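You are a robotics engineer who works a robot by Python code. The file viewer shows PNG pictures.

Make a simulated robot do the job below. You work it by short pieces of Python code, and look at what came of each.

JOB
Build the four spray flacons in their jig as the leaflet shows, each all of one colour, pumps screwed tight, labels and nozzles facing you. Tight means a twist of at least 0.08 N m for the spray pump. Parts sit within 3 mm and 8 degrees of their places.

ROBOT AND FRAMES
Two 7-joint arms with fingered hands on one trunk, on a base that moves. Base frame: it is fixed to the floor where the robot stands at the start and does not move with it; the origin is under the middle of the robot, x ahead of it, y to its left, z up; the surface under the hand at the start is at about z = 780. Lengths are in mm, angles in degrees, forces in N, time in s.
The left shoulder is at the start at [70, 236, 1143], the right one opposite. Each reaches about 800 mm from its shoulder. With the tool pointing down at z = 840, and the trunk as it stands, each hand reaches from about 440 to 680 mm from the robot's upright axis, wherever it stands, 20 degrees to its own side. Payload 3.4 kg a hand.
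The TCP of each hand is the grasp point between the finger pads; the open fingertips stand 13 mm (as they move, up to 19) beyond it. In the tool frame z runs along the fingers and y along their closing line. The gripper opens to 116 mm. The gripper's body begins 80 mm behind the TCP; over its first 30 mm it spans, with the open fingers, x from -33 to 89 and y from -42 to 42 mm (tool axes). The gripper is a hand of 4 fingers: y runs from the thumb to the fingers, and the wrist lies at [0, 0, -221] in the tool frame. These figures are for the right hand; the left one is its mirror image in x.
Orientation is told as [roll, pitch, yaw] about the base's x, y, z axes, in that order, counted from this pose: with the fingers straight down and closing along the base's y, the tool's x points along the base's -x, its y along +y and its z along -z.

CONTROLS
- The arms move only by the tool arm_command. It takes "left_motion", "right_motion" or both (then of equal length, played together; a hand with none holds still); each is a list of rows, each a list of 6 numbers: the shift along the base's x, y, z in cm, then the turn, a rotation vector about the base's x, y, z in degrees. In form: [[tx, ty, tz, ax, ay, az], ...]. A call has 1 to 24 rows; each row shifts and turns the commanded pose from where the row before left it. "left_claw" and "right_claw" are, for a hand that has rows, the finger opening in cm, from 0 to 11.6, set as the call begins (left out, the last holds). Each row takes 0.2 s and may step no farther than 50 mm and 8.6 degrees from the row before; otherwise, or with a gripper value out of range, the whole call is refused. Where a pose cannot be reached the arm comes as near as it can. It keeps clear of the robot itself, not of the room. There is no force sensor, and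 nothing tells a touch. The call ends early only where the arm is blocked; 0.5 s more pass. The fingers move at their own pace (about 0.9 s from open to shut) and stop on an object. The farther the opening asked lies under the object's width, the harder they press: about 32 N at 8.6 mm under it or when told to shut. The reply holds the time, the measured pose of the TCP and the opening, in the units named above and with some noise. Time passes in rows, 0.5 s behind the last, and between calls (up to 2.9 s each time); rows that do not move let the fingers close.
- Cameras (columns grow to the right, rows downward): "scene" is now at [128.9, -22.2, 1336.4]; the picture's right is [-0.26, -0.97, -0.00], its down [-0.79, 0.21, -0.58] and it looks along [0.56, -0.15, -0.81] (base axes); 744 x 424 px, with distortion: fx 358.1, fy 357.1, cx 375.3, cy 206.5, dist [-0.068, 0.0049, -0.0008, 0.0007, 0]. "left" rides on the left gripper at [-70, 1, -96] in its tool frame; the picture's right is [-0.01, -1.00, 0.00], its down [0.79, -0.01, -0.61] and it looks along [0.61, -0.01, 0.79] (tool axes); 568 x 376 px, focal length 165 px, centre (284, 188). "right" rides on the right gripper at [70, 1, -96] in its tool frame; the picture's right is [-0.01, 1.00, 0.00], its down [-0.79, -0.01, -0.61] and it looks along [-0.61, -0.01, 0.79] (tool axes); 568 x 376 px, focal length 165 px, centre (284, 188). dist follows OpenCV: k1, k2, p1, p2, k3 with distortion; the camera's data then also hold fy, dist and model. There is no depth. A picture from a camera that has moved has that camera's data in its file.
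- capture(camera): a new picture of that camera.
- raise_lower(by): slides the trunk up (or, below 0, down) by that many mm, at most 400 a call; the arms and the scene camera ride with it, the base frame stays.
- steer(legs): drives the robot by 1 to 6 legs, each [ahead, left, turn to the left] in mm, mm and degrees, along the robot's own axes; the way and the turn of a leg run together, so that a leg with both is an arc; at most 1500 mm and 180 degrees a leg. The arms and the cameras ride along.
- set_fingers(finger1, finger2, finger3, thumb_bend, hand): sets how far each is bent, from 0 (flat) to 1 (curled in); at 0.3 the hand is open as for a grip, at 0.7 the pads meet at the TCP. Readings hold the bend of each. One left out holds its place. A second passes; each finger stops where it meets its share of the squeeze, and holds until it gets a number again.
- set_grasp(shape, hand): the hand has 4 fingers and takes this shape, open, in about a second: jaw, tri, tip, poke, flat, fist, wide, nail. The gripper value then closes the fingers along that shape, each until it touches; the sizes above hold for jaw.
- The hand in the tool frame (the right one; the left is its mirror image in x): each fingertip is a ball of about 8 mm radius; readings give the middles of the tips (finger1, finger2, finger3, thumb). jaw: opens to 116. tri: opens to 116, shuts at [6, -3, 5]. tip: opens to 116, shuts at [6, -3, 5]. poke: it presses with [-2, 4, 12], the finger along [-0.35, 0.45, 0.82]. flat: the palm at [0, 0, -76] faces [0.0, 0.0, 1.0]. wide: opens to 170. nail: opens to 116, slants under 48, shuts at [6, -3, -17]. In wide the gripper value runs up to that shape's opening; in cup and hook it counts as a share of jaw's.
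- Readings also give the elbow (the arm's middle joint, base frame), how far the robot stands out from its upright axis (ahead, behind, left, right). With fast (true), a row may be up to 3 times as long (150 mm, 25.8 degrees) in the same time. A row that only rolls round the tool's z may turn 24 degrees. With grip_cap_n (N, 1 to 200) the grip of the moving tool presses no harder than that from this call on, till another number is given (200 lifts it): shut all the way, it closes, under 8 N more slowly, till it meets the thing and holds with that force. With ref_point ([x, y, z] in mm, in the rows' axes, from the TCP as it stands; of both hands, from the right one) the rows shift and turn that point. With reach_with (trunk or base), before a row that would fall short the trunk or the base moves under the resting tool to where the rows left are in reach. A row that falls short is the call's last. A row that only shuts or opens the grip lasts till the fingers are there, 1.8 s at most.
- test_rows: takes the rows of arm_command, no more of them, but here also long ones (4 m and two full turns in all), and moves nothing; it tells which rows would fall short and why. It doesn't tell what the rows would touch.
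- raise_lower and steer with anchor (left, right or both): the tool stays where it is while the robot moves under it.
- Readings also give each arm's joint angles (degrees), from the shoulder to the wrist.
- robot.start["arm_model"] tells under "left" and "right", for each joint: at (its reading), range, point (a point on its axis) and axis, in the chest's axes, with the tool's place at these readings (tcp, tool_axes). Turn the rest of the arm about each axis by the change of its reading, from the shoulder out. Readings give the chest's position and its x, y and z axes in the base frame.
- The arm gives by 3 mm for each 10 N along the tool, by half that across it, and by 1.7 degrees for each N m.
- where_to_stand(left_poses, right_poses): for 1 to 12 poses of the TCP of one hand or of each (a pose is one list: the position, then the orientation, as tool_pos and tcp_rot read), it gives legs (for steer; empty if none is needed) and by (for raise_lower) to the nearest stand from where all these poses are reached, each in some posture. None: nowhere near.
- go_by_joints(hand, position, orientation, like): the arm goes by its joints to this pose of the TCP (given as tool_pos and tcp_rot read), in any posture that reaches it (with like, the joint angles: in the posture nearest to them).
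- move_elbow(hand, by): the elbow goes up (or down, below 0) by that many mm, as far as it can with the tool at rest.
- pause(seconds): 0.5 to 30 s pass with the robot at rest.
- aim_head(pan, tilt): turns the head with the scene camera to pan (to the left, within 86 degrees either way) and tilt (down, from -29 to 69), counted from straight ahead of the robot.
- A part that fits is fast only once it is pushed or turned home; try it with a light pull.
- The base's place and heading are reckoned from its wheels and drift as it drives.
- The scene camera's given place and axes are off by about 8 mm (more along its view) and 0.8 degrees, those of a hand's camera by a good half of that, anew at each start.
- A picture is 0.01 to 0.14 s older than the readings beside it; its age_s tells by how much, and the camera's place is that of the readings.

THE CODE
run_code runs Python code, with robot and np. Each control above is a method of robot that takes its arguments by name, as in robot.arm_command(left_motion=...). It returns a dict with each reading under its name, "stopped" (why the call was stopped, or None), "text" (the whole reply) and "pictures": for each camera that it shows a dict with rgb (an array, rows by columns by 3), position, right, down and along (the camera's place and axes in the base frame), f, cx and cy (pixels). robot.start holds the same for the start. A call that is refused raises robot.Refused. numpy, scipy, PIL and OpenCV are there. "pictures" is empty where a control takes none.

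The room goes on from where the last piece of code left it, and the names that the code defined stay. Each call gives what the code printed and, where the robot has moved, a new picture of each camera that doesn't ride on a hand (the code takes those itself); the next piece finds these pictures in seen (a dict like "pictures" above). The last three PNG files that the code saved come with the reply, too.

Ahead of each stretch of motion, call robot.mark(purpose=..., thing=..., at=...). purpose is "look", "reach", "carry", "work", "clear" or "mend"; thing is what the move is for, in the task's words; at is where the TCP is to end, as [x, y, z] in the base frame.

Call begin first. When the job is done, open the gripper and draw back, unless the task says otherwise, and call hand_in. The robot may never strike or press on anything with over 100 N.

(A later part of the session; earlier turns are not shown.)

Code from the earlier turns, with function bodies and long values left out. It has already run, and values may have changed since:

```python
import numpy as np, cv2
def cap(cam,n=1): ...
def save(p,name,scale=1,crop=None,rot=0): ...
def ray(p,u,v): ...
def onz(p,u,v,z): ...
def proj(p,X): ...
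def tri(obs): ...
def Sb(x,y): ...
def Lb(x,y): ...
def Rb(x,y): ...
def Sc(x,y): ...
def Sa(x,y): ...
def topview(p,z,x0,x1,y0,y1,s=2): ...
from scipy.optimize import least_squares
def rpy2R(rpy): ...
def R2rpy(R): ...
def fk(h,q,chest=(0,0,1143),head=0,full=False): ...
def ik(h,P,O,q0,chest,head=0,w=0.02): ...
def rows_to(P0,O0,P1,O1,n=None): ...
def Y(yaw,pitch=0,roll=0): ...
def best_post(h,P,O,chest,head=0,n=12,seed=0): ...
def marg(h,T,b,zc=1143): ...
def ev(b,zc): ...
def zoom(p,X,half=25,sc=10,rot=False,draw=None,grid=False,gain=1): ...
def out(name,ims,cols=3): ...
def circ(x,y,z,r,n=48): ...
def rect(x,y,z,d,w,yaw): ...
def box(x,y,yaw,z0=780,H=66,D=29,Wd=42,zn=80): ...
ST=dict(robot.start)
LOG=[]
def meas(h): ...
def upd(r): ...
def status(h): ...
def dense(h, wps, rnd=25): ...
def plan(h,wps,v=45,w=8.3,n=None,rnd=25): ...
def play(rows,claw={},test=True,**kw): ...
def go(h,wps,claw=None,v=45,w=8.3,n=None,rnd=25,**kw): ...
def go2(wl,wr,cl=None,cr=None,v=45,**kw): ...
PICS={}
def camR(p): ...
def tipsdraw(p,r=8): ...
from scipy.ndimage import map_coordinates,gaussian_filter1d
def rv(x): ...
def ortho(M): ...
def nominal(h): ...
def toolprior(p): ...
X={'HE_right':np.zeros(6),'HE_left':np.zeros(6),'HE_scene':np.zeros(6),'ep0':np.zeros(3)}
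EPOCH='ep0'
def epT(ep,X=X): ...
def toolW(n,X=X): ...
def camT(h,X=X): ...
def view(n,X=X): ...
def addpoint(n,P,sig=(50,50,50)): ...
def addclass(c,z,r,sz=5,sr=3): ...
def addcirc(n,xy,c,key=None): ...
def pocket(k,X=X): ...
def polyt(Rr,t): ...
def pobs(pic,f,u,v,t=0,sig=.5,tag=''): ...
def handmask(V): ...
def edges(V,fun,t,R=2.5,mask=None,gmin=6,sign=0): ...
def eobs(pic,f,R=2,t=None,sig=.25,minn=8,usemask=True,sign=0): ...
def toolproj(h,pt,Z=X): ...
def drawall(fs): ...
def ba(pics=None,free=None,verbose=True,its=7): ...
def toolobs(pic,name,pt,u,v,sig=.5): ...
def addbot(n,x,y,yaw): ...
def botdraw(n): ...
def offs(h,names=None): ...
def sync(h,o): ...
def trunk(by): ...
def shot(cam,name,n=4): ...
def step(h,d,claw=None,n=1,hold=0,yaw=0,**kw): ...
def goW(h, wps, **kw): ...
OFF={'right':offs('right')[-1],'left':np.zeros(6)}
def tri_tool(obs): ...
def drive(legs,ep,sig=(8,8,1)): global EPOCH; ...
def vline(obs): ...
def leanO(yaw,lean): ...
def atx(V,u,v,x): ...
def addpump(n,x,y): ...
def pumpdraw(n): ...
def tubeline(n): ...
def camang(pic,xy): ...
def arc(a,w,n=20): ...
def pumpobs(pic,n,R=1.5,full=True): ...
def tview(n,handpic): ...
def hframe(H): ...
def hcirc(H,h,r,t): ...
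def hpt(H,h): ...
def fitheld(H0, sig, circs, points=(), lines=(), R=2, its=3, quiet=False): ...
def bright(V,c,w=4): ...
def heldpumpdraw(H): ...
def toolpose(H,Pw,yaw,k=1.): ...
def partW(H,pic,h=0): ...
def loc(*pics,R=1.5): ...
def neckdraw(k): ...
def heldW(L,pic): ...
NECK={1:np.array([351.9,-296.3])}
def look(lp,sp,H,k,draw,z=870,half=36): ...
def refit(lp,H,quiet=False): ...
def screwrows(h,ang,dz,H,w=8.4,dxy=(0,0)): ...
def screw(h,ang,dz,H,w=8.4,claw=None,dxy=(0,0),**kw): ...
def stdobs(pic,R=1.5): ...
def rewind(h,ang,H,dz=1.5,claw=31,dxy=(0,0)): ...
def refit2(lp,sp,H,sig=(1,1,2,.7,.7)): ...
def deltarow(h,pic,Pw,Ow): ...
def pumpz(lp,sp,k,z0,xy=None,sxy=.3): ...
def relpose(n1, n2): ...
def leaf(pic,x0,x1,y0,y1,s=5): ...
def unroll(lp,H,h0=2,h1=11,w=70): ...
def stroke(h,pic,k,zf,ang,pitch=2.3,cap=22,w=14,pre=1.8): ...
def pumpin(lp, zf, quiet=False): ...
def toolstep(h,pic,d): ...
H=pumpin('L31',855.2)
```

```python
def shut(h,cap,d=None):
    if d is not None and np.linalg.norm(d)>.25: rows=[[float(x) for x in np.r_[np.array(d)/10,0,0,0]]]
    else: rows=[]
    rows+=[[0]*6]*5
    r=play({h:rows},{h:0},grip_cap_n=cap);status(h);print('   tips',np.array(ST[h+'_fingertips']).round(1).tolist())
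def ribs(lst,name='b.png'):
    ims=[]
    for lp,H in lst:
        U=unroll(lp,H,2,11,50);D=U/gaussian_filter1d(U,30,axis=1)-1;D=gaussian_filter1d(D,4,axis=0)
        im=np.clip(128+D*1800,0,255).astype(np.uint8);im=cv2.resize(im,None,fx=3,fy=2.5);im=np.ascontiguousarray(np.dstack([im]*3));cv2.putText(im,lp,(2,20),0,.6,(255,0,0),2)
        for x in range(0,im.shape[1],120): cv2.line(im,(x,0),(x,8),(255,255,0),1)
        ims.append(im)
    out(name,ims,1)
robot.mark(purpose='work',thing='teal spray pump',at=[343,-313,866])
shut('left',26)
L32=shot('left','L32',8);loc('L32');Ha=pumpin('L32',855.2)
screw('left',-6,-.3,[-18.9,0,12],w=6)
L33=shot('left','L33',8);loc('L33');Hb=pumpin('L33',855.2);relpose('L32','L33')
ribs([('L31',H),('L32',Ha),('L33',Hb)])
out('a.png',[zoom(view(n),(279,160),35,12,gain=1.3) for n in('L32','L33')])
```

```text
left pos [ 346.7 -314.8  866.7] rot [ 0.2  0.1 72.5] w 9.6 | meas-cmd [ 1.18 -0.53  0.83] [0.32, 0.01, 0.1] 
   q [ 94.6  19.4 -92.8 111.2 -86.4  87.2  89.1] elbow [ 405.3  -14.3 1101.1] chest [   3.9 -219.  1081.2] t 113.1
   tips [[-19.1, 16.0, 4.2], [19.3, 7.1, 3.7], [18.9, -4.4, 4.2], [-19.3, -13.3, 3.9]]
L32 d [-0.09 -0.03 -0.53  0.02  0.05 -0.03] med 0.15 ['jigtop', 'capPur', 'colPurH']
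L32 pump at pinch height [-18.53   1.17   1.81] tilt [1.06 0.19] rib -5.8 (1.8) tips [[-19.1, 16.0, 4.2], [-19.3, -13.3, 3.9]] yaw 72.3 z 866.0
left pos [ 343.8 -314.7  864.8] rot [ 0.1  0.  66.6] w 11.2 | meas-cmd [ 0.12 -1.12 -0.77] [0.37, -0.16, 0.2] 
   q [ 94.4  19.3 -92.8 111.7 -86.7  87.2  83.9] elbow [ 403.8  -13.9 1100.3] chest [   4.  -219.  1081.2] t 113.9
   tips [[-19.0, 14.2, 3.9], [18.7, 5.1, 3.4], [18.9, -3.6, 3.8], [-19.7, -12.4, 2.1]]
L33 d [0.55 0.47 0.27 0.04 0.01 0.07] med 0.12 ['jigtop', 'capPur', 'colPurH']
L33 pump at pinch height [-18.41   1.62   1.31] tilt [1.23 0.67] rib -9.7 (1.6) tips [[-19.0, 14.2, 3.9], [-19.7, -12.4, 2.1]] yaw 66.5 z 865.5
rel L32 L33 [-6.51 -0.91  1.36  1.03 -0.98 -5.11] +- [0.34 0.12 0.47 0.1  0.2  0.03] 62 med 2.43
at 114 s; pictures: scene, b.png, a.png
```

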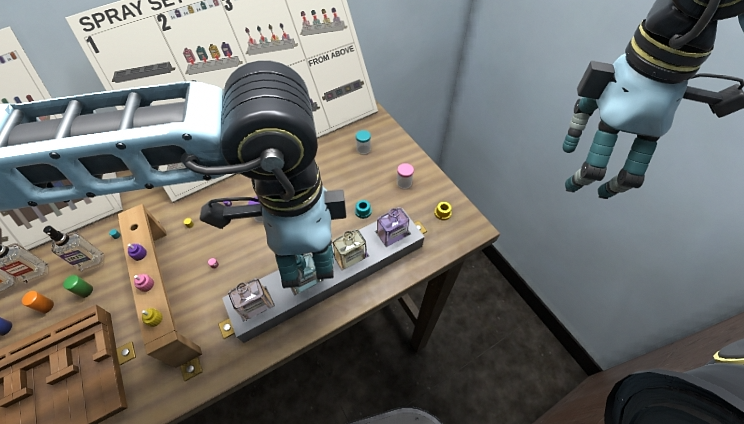

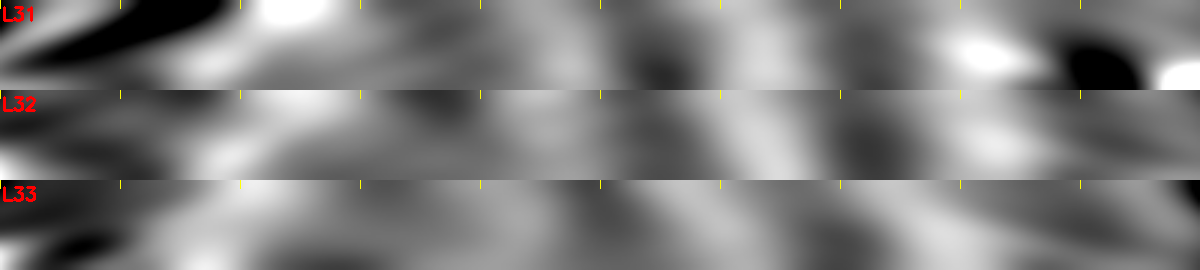

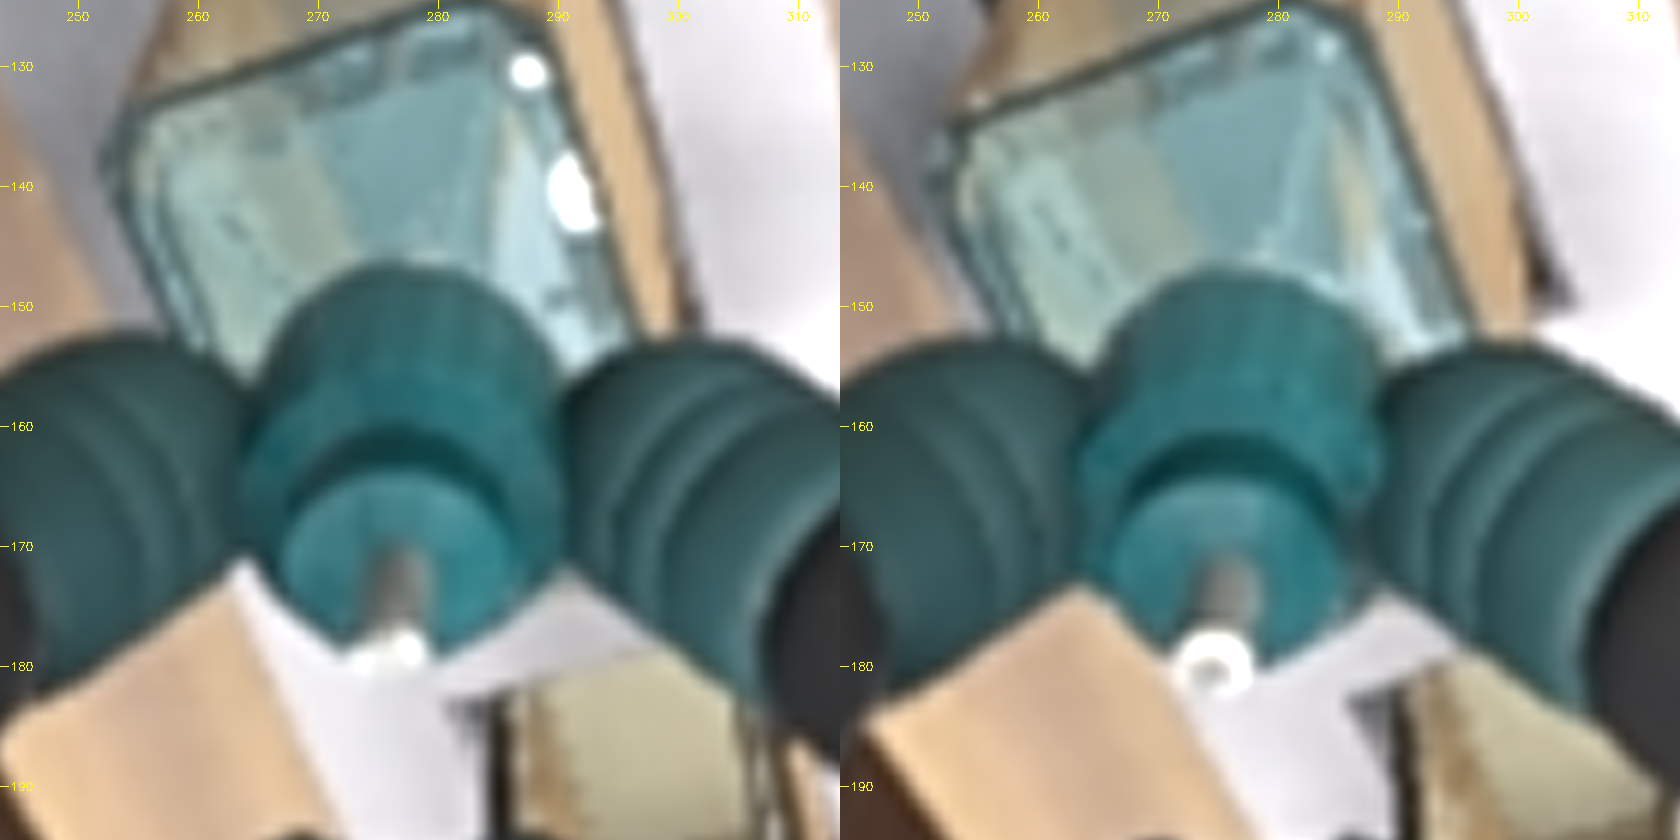

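```python
screw('left',-8,0,[-18.9,0,12],w=8)
L34=shot('left','L34',8);loc('L34');Hc=pumpin('L34',855.2)
ribs([('L32',Ha),('L33',Hb),('L34',Hc)])
out('a.png',[zoom(view(n),(279,155),35,12,gain=1.3) for n in('L33','L34')])
print(offs('left')[-4:])
```

```text
left pos [ 342.8 -312.6  865.3] rot [ 0.2 -0.1 59. ] w 11.2 | meas-cmd [ 1.45 -0.23 -0.27] [0.48, -0.17, 0.6] 
   q [ 94.2  19.4 -92.6 112.1 -86.8  87.4  76.3] elbow [ 405.6  -14.9 1100.3] chest [   3.9 -219.1 1081.2] t 114.5
   tips [[-19.0, 14.2, 3.9], [18.7, 5.1, 3.4], [18.9, -3.6, 3.8], [-19.0, -12.8, 3.3]]
L34 d [-0.09 -0.02 -0.1   0.01  0.04 -0.01] med 0.10 ['jigtop', 'colPurH']
L34 pump at pinch height [-18.95   1.42   0.86] tilt [1.29 2.19] rib 2.5 (1.6) tips [[-19.0, 14.2, 3.9], [-19.0, -12.8, 3.3]] yaw 58.7 z 865.0
[[ 0.97 -0.86 -0.07  0.43 -0.02  0.09]
 [ 0.95 -0.69  0.13  0.42 -0.03  0.08]
 [ 0.49 -1.41 -0.07  0.37 -0.16  0.29]
 [ 1.23 -1.49 -0.52  0.47 -0.16  0.49]]
at 114 s; pictures: scene, b.png, a.png
```

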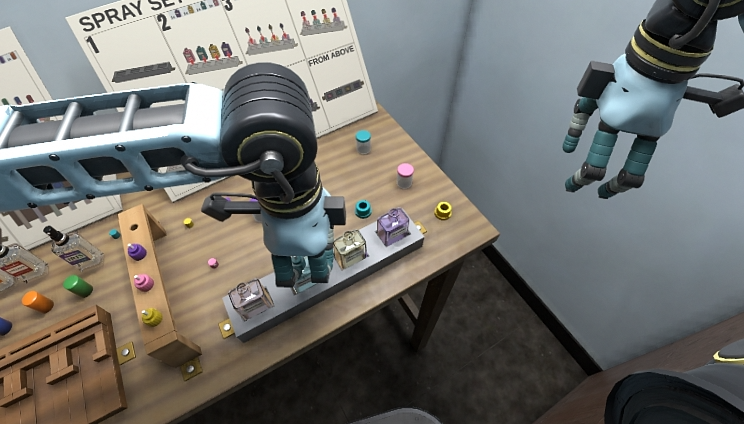

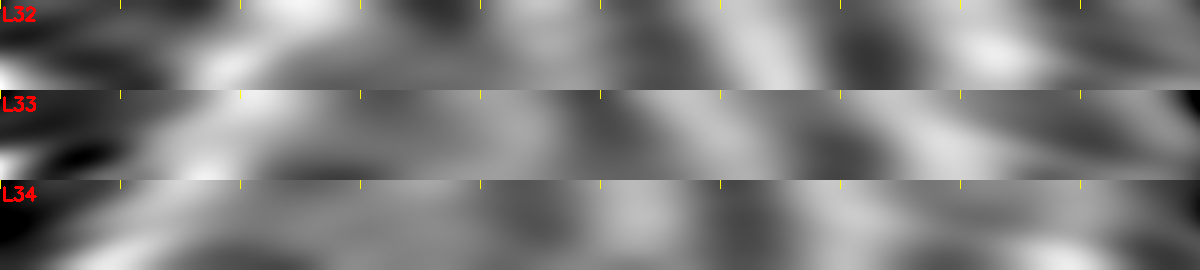

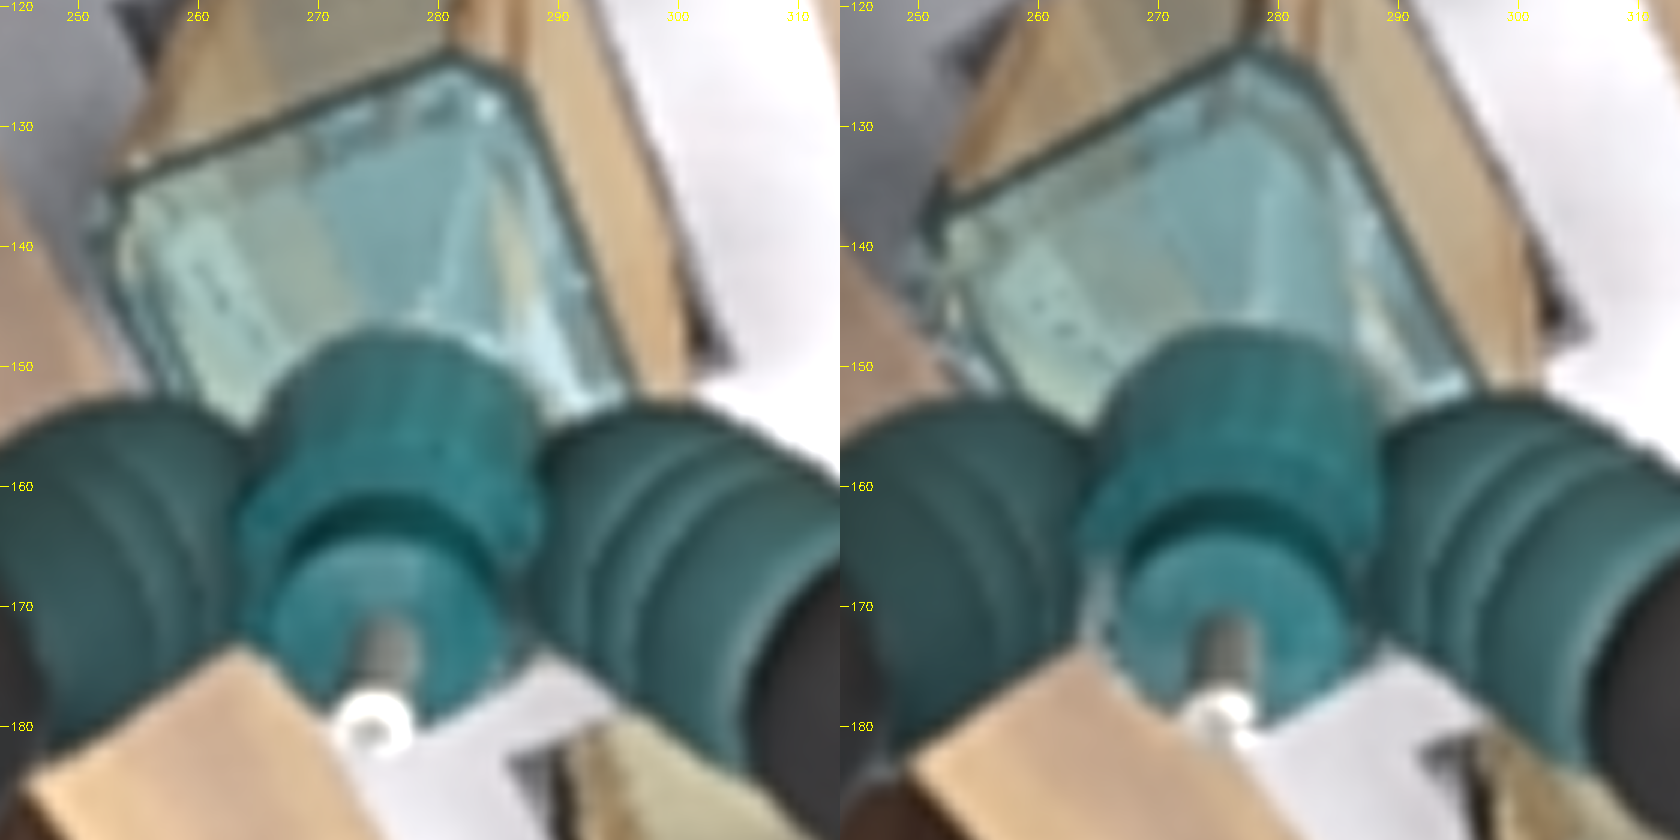

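```python
robot.mark(purpose='clear',thing='teal spray pump',at=[343,-313,866])
step('left',[0,0,0],claw=33,n=1,hold=1)
L35=shot('left','L35',8);loc('L35');Hd=pumpin('L35',855.2);x=relpose('L34','L35')
print('twist about',-x[5]/1.7,'N m')
out('a.png',[zoom(view(n),(279,155),35,12,gain=1.3) for n in('L34','L35')])
```

```text
left pos [ 342.7 -312.4  865. ] rot [ 0.1  0.  58.8] w 34.0 | meas-cmd [ 1.35 -0.03 -0.57] [0.34, -0.21, 0.4] 
   q [ 94.2  19.5 -92.7 112.1 -86.8  87.3  76.2] elbow [ 403.3  -13.  1096.3] chest [   3.9 -219.  1081.2] t 115.8
   tips [[-19.5, 25.1, 4.5], [18.4, 22.6, 4.4], [18.7, -24.3, 4.1], [-19.4, -24.2, 4.5]] bend [0.58, 0.6, 0.59, 0.58]
L35 d [-0.11 -0.06 -0.13  0.03  0.05 -0.05] med 0.10 ['jigtop', 'colPurH']
L35 pump at pinch height [-19.05   0.18   0.65] tilt [0.68 0.5 ] rib 3.9 (1.7) tips [[-19.5, 25.1, 4.5], [-19.4, -24.2, 4.5]] yaw 58.4 z 864.8
rel L34 L35 [-0.11  0.19 -0.29 -0.02  0.   -0.29] +- [0.08 0.04 0.1  0.03 0.05 0.01] 102 med 0.08
twist about 0.1679313677429317 N m
at 116 s; pictures: scene, a.png
```

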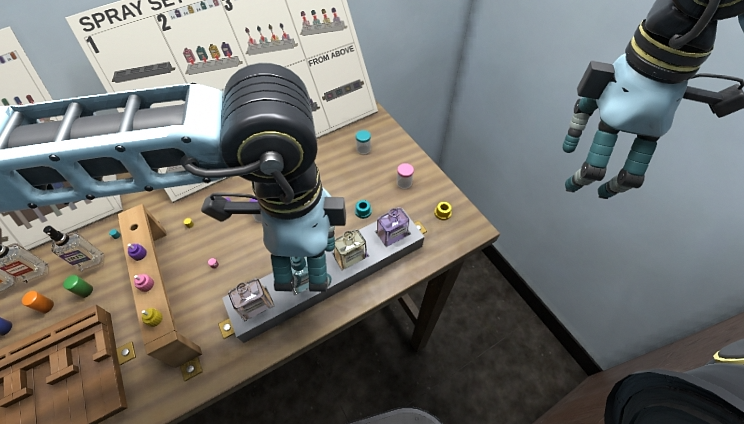

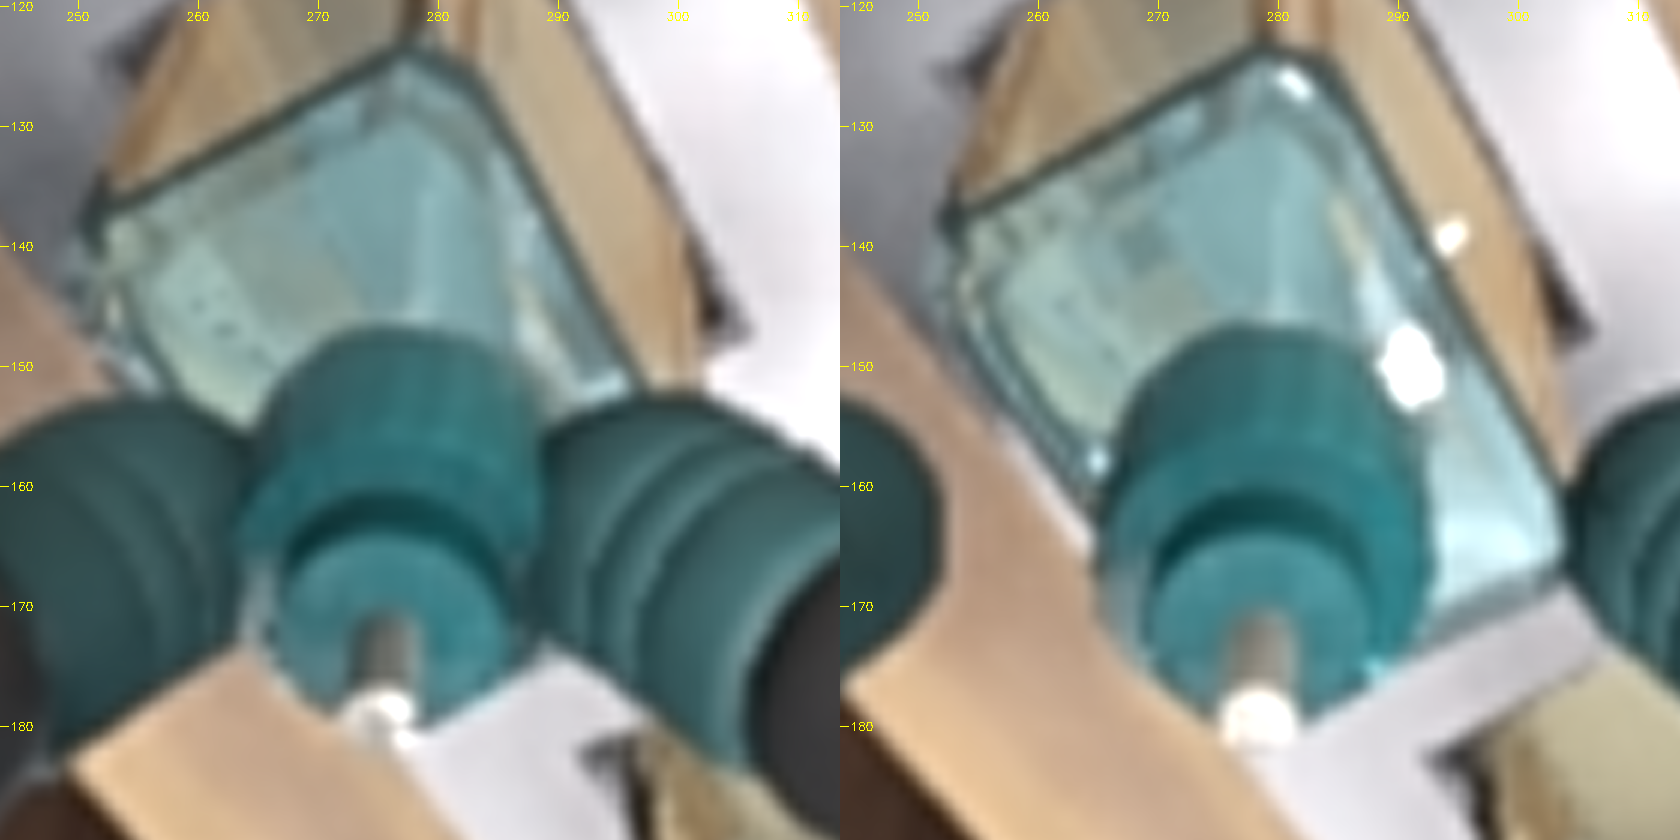

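```python
def valleys(V,fun,t,R=2,mask=None):
    t=np.asarray(t,float);uv=proj(V,fun(t));d=proj(V,fun(t+1e-3))-uv;d/=np.linalg.norm(d,axis=1)[:,None]+1e-12;n=np.stack([d[:,1],-d[:,0]],1)
    ok=np.ones(len(t),bool) if mask is None else mask[uv[:,1].round().astype(int),uv[:,0].round().astype(int)]==0
    t,uv,n=t[ok],uv[ok],n[ok]
    if not len(t): return t,uv,n
    s=np.arange(-R-2,R+2.001,.1);G=uv[:,None,:]+s[None,:,None]*n[:,None,:]
    I=map_coordinates(V['rgb'].mean(2),[G[...,1],G[...,0]],order=3,mode='nearest');g=gaussian_filter1d(I,7,axis=1,order=2)*100
    sc=g*np.exp(-.5*(s/R)**2)*(abs(s)<=R);i=sc.argmax(1);ok=(sc.max(1)>3)&(abs(s[i])<R-.05)
    return t[ok],(uv+s[i][:,None]*n)[ok],n[ok]
SH=[845.3,25.6,37.2]
def gauge(lp,k,z0,dims=False,show=False):
    V=view(lp);m=handmask(V).copy();x=np.r_[NECK.get(k,pocket(k)[:2]),-1.5,z0,SH[1],SH[2]]
    x0=x.copy();t=np.concatenate([j+np.linspace(.2,.8,8 if j%2 else 12)[:] for j in range(4)])
    for it in range(4):
        mm=m.copy()
        for h in np.arange(0,26,2.):
            c=proj(V,[x[0],x[1],x[3]+h])[0];cv2.circle(mm,(int(c[0]),int(c[1])),16 if h<14 else 12,1,-1)
        fb=lambda x,t:polyt(rect(x[0],x[1],SH[0],x[4],x[5],x[2]),t)
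        E=[(fb,)+valleys(V,lambda t:fb(x,t),t,2.5 if it<2 else 1.3,mm)]
        a=np.arctan2(*(V['position'][:2]-x[:2])[::-1])
        for h,r,tt in[(0,9.1,arc(a,70)),(17.7,6.1,arc(a,70))]:
            fn=lambda x,t,h=h,r=r:np.stack([x[0]+r*np.cos(t),x[1]+r*np.sin(t),np.full(len(t),x[3]+h)],1)
            E.append((fn,)+edges(V,lambda t:fn(x,t),tt,2 if it<2 else 1.2))
        s=least_squares(lambda y:np.concatenate([((proj(V,fn(y,tt))-uv)*n).sum(1)/.4 for fn,tt,uv,n in E if len(tt)]+[(y-x0)/[1.5,1.5,5,3,*([1,1] if dims else [.02,.02])]]),x,loss='cauchy');x=s.x
    if show: return x,zoom(V,(279,155),36,8,draw=[rect(x[0],x[1],SH[0],x[4],x[5],x[2]),circ(x[0],x[1],x[3],9.1),circ(x[0],x[1],x[3]+17.7,6.1)],gain=1.2)
    return x
ims=[]
for lp,z in(('L22',859),('L24',857.4),('L25',857.4),('L27',855.4),('L28',855.4),('L31',855.4),('L35',855.4)):
    x,im=gauge(lp,1,z,True,True);ims.append(im);print(lp,x,gauge(lp,1,z)[:4])
out('a.png',ims[:6],3)
```

```text
L22 [ 351.38 -296.51    2.05  860.13   25.07   37.72] [ 351.58 -296.55    1.82  859.75]
L24 [ 351.89 -297.56    0.34  857.69   24.67   38.75] [ 352.36 -297.59    0.72  856.76]
L25 [ 352.18 -297.42   -0.24  857.05   25.23   38.04] [ 352.24 -297.29   -0.12  857.13]
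L27 [ 351.94 -297.34    0.34  855.27   24.63   38.25] [ 352.4  -297.37    0.73  854.35]
L28 [ 352.02 -296.92    0.02  855.17   25.06   37.61] [ 352.22 -296.94   -0.14  854.82]
L31 [ 351.34 -296.89    1.54  854.28   27.09   37.99] [ 351.81 -296.37   -0.32  855.59]
L35 [ 352.24 -296.59   -2.21  855.8    25.44   36.92] [ 352.16 -296.74   -2.58  855.46]
at 116 s; pictures: a.png
```

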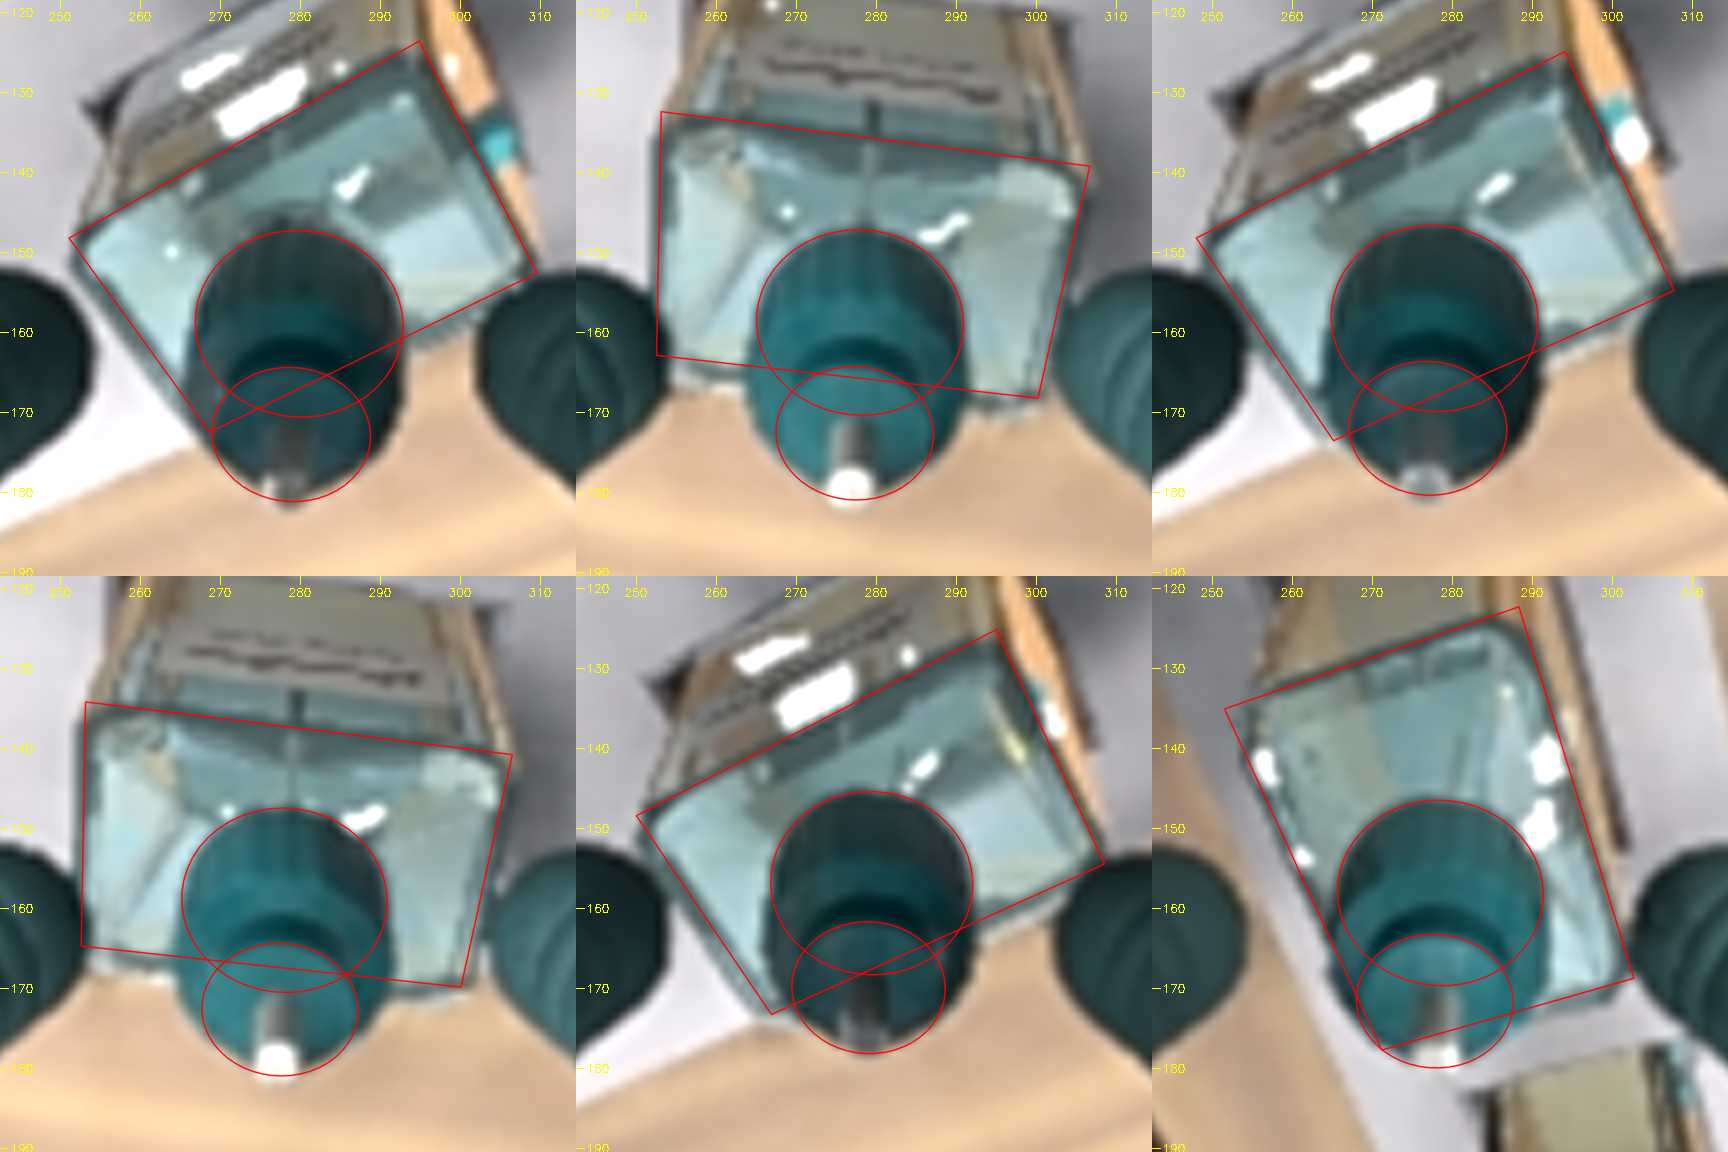

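```python
def topump(n,tag):
    p=X[n];P=toolW(LAST['left'])[0]
    robot.mark(purpose='reach',thing=tag+' spray pump',at=[p[0]+19,p[1],868])
    OFF['left']=np.array([1.9,.3,.2,.3,.2,-.15])
    goW('left',[([P[0],P[1],912],None),([p[0]+19,p[1],912],Y(180)),([p[0]+19,p[1],868.7],None)],claw=34,w=12,v=45,fast=True,rnd=14)
def nshot(cam,n=4):
    k={'left':'L','right':'R','scene':'S'}[cam];i=max(int(x[1:]) for x in PICS if x[0]==k)+1;shot(cam,k+str(i),n);LAST[cam]=k+str(i);return LAST[cam]
LAST={'left':'L35','right':'R19','scene':'S37'}
def atpump(n,others):
    lp=nshot('left');stdobs(lp);ba(pics=[lp],free=[],verbose=False)
    for m in [n]+others: pumpobs(lp,m,2)
    stdobs(lp,1.2);ba(pics=[lp],free=[],verbose=False)
    P,O=toolW(lp);e=O.T@(np.r_[X[n],864]-P);print(lp,P,R2rpy(O),'pump in tool',e,X['d_'+lp])
    out('a.png',[zoom(view(lp),(279,165),40,10,draw=pumpdraw(n))]);return lp,e
topump('pPur','purple')
lp,e=atpump('pPur',['pPink'])
```

```text
left pos [ 488.6 -117.4  867.7] rot [   0.1   -0.1 -179.9] w 35.7 | meas-cmd [ 1.63 -0.05 -0.8 ] [0.2, 0.3, -0.27] 
   q [ 98.7  57.3 -98.4 111.7 -85.9  87.2 159. ] elbow [ 351.   157.  1104.9] chest [   2.6 -218.6 1080.1] t 119.2
L36 [ 488.06 -116.79  867.89] [  0.21  -0.14 179.85] pump in tool [-17.65   0.17   3.94] [-0.48  0.37 -0.12 -0.09 -0.02 -0.04]
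at 119 s; pictures: scene, a.png
```

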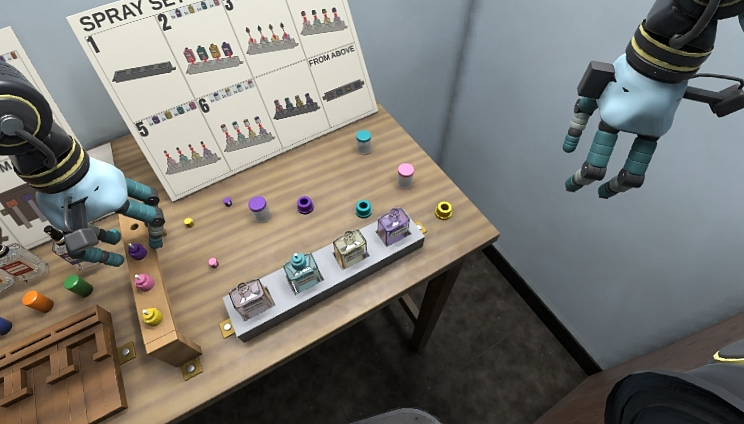

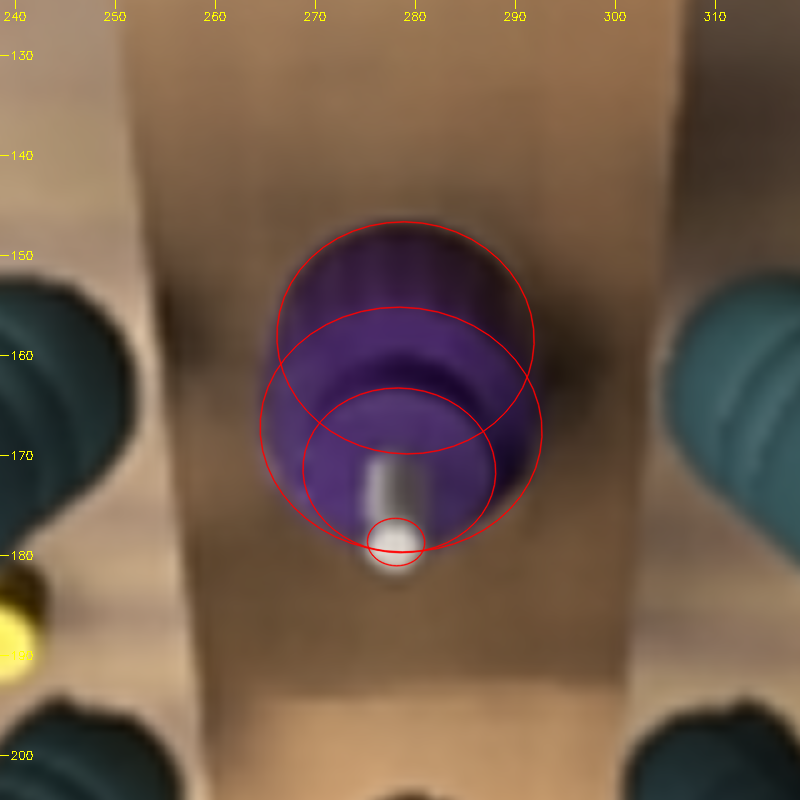

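```python
import inspect
names=['go','goW','go2','step','play','shut','screw','screwrows','rewind','deltarow','toolstep','toolpose','topump','atpump','Y','rv','R2rpy','status','upd','nshot','shot','loc','view','toolW','tview','offs','proj','onz','tri','ray','toolproj','zoom','out','save','circ','fitheld','hcirc','hpt','partW','heldW','heldpumpdraw','neckdraw','look','refit','pumpobs','pumpdraw','pumpz','pumpin','gauge','ribs','relpose','edges','valleys','arc','eobs','pobs','addcirc','addclass','ba','camang','pocket']
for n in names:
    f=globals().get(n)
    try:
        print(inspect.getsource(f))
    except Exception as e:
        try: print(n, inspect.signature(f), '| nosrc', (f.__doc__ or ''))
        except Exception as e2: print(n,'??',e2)
```

```text
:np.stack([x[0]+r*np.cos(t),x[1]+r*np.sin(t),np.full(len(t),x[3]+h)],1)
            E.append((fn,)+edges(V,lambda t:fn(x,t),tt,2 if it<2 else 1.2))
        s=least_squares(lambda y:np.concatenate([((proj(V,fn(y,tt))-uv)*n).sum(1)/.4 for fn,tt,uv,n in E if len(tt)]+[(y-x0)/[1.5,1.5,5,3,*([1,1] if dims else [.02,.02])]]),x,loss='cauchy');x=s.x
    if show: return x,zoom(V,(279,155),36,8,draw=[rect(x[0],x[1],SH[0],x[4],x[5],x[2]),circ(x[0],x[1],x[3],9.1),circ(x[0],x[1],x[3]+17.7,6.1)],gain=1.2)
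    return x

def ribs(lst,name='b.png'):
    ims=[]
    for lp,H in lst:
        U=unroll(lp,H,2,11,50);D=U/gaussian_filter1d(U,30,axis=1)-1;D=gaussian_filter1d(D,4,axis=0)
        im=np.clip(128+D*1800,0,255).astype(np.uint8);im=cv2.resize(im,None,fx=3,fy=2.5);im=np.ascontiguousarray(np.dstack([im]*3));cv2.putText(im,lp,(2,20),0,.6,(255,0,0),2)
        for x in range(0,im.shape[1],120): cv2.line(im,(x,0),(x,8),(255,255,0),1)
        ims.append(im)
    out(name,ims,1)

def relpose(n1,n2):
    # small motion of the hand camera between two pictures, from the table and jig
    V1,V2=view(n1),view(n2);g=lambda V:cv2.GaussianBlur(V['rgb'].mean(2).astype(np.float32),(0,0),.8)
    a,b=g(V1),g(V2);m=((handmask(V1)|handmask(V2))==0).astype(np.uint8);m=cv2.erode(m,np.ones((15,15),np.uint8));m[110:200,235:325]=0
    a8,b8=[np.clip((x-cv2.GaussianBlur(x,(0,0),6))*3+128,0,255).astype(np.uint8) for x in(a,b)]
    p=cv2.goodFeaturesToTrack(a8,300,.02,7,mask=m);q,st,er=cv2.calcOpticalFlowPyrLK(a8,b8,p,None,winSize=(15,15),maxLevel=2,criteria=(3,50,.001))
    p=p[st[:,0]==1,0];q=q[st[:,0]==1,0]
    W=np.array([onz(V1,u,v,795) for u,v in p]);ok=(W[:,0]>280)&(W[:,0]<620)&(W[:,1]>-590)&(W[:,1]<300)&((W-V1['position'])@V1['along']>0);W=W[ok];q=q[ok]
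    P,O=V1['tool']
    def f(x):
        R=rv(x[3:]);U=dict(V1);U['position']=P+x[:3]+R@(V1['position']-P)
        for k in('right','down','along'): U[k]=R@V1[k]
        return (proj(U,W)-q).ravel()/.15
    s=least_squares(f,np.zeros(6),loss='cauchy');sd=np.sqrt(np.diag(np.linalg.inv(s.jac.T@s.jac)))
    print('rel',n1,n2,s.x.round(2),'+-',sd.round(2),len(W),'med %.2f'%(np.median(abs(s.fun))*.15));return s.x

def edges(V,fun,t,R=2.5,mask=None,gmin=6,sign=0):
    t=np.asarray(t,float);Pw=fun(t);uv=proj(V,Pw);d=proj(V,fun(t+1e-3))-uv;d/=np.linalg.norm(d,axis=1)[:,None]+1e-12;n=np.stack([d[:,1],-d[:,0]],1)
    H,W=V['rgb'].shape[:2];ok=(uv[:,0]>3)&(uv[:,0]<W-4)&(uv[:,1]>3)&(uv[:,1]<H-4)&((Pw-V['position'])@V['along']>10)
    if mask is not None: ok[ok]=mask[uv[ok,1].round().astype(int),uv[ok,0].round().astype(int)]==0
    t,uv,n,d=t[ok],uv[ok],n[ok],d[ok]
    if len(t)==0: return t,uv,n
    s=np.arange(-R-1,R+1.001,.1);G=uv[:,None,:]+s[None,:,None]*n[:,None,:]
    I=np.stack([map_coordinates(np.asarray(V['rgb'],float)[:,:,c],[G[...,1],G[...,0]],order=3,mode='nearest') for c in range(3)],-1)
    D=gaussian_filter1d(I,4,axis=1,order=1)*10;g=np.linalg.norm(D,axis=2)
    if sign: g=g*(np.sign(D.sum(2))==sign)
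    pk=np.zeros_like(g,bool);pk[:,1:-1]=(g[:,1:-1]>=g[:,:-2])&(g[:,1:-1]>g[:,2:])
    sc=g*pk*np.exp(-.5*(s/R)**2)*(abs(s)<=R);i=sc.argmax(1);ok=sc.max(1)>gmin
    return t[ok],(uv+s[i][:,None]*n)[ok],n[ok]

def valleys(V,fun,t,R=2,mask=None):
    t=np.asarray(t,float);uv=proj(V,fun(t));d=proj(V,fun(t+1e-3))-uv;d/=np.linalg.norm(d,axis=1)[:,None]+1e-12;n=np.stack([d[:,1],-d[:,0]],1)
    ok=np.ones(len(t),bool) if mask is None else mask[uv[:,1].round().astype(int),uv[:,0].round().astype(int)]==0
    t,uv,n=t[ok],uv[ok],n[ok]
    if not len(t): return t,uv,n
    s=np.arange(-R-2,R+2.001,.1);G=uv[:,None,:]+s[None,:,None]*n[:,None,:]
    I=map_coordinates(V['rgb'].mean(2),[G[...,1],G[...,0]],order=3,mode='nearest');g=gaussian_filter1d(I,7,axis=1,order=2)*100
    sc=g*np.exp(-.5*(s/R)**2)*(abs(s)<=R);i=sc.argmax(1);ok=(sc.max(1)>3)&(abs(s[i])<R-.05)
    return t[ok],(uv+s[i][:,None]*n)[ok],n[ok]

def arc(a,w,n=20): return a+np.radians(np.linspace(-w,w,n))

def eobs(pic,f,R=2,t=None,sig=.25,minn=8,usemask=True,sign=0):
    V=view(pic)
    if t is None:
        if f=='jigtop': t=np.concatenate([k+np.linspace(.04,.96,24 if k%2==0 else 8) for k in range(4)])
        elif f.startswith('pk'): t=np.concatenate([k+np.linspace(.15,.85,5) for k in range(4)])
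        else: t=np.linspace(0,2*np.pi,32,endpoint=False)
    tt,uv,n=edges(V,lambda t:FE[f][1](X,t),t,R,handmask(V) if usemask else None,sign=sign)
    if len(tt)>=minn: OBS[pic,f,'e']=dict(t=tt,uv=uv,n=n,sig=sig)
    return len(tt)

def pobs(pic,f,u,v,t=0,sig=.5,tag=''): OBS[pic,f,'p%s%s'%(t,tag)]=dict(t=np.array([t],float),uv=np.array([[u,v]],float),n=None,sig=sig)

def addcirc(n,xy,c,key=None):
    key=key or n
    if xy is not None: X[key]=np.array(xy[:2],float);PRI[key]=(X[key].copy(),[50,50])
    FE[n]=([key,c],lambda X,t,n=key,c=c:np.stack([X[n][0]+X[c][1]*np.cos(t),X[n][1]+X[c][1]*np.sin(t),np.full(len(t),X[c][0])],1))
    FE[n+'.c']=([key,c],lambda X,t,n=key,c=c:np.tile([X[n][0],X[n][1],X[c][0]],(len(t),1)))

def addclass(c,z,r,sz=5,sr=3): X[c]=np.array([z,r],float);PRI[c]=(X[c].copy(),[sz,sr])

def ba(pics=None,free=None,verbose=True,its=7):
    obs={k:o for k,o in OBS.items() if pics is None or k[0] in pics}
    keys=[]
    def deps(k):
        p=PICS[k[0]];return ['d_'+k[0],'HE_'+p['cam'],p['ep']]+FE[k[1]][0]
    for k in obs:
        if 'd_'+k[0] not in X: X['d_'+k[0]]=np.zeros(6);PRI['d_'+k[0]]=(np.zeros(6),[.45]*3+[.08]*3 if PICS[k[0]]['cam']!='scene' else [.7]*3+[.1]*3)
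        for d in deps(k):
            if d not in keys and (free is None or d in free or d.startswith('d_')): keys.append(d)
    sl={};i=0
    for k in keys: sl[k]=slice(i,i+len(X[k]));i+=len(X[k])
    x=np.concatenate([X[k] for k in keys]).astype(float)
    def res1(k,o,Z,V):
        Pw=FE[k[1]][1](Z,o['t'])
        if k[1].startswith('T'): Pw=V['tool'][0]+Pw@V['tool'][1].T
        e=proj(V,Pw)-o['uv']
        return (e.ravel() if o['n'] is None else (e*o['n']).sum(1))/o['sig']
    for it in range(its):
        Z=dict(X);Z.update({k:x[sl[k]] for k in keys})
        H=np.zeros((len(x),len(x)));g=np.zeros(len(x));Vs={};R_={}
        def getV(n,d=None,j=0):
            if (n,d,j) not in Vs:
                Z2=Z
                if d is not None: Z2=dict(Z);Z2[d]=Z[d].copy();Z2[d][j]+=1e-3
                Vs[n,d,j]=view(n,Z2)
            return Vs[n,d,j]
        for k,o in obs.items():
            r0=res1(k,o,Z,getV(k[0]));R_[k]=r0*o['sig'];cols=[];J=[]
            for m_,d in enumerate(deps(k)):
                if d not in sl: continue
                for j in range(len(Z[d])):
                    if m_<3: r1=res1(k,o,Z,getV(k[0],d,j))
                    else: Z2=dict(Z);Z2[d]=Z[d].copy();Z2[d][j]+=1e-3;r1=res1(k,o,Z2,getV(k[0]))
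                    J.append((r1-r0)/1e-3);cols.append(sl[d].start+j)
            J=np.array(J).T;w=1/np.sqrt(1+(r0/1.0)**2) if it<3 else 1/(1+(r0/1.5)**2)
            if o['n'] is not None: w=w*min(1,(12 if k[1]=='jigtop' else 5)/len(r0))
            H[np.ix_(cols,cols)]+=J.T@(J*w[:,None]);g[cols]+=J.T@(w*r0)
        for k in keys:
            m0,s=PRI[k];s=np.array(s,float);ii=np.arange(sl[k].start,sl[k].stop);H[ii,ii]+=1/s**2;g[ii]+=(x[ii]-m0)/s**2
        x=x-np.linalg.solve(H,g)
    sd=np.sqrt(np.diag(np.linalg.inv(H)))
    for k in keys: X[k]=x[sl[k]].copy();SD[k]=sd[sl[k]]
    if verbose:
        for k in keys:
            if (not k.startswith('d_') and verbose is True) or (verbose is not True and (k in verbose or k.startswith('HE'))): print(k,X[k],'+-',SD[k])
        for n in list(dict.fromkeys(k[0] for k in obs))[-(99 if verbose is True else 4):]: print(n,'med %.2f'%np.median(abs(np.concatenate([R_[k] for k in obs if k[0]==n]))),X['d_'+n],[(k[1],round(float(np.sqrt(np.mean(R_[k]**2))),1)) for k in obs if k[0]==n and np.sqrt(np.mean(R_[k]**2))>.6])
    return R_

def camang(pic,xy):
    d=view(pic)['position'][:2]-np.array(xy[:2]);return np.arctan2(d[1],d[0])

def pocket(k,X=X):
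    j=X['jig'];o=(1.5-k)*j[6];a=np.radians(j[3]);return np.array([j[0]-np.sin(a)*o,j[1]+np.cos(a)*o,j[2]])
at 119 s; pictures: none, as the robot has not moved
```

```python
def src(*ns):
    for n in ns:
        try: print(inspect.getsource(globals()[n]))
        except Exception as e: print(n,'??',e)
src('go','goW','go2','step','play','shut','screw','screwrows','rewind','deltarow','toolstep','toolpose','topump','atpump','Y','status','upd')
```

```text
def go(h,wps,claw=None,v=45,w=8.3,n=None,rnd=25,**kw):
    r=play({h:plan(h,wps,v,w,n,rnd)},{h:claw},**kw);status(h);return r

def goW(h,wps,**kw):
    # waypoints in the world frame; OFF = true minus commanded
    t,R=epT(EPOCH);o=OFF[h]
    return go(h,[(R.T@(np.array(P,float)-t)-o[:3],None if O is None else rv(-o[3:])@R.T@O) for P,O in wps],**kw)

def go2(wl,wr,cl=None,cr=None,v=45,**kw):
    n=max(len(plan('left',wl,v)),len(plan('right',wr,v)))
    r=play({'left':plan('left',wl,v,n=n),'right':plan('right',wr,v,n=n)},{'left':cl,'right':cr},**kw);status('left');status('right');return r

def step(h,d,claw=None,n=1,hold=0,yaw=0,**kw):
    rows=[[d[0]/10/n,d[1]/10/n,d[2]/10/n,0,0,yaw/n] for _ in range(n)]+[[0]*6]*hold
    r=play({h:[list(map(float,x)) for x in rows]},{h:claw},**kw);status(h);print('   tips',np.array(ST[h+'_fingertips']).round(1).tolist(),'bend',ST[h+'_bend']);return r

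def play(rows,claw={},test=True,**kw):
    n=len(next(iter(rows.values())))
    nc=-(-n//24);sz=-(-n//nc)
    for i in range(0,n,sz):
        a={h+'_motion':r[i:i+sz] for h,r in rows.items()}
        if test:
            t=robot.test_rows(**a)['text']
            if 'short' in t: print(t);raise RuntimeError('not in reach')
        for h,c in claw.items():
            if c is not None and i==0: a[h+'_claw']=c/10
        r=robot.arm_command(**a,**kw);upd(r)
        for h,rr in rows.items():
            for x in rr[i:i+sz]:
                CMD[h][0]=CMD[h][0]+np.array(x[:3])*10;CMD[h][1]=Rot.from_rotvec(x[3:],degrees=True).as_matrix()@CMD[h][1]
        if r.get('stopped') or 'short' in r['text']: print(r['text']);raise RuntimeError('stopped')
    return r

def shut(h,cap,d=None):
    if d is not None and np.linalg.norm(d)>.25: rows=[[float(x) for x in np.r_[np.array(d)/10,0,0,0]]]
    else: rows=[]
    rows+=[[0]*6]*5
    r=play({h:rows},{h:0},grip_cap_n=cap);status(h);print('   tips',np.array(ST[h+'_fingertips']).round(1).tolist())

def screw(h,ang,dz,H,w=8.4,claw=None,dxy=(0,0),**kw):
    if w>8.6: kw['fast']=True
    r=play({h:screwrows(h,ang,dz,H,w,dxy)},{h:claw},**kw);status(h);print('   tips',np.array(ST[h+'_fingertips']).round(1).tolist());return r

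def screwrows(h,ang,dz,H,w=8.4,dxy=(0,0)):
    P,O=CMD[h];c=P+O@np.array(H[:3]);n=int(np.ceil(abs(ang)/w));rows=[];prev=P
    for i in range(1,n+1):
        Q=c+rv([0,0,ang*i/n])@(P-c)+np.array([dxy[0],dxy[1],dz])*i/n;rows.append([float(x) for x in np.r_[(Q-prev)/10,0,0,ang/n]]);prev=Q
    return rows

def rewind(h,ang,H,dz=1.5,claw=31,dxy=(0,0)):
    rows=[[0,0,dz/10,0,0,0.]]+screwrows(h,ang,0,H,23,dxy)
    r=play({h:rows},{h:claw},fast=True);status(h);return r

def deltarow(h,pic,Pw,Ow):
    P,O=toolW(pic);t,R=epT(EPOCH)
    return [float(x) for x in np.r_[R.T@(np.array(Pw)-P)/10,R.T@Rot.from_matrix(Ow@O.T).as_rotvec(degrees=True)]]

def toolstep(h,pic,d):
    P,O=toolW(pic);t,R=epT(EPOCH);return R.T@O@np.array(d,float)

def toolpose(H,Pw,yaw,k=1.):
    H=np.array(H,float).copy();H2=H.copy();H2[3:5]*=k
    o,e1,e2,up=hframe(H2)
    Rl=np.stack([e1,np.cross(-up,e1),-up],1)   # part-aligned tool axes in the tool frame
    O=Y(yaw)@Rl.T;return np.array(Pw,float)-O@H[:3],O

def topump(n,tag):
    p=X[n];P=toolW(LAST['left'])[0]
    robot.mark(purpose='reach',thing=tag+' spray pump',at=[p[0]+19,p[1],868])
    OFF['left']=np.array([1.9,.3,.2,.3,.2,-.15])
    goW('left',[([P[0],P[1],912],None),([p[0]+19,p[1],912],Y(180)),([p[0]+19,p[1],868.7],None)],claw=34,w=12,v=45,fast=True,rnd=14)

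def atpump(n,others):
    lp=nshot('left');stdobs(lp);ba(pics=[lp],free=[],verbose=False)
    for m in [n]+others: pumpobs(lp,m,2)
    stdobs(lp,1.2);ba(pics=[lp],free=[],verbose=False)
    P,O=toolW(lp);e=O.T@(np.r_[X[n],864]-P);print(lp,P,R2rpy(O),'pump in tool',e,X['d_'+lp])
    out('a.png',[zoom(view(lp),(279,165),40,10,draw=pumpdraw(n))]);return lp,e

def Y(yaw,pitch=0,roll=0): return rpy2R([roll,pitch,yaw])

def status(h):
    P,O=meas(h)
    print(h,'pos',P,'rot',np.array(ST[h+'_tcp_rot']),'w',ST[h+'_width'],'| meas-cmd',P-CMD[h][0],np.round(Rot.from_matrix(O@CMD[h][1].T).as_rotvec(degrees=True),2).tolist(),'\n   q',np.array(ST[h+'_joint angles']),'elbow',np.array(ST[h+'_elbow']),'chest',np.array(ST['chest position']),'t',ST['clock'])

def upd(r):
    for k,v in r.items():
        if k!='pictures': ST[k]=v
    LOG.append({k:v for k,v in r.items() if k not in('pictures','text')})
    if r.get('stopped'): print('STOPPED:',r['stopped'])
at 119 s; pictures: none, as the robot has not moved
```

```python
print(lp,e)
d=toolstep('left',lp,[e[0]+18.7,e[1],e[2]-4.5]);print(d)
robot.mark(purpose='reach',thing='purple spray pump',at=[489,-117,868.5])
shut('left',16,d)
lp=nshot('left');H=pumpin(lp,855) if False else None
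out('a.png',[zoom(view(lp),(279,165),40,10,draw=pumpdraw('pPur'))])
```

```text
L36 [-17.65   0.17   3.94]
[ 1.05 -0.17  0.56]
left pos [ 489.5 -118.3  869.2] rot [   0.1   -0.2 -179.9] w 14.2 | meas-cmd [ 1.48 -0.78  0.14] [0.2, 0.4, -0.27] 
   q [ 98.8  57.1 -98.3 111.3 -85.8  87.3 158.9] elbow [ 352.   156.7 1104.7] chest [   2.7 -218.6 1080.1] t 120.9
   tips [[-19.0, 18.7, 4.0], [18.2, 16.4, 4.3], [19.0, -6.7, 3.7], [-19.1, -15.9, 4.6]]
at 121 s; pictures: scene, a.png
```

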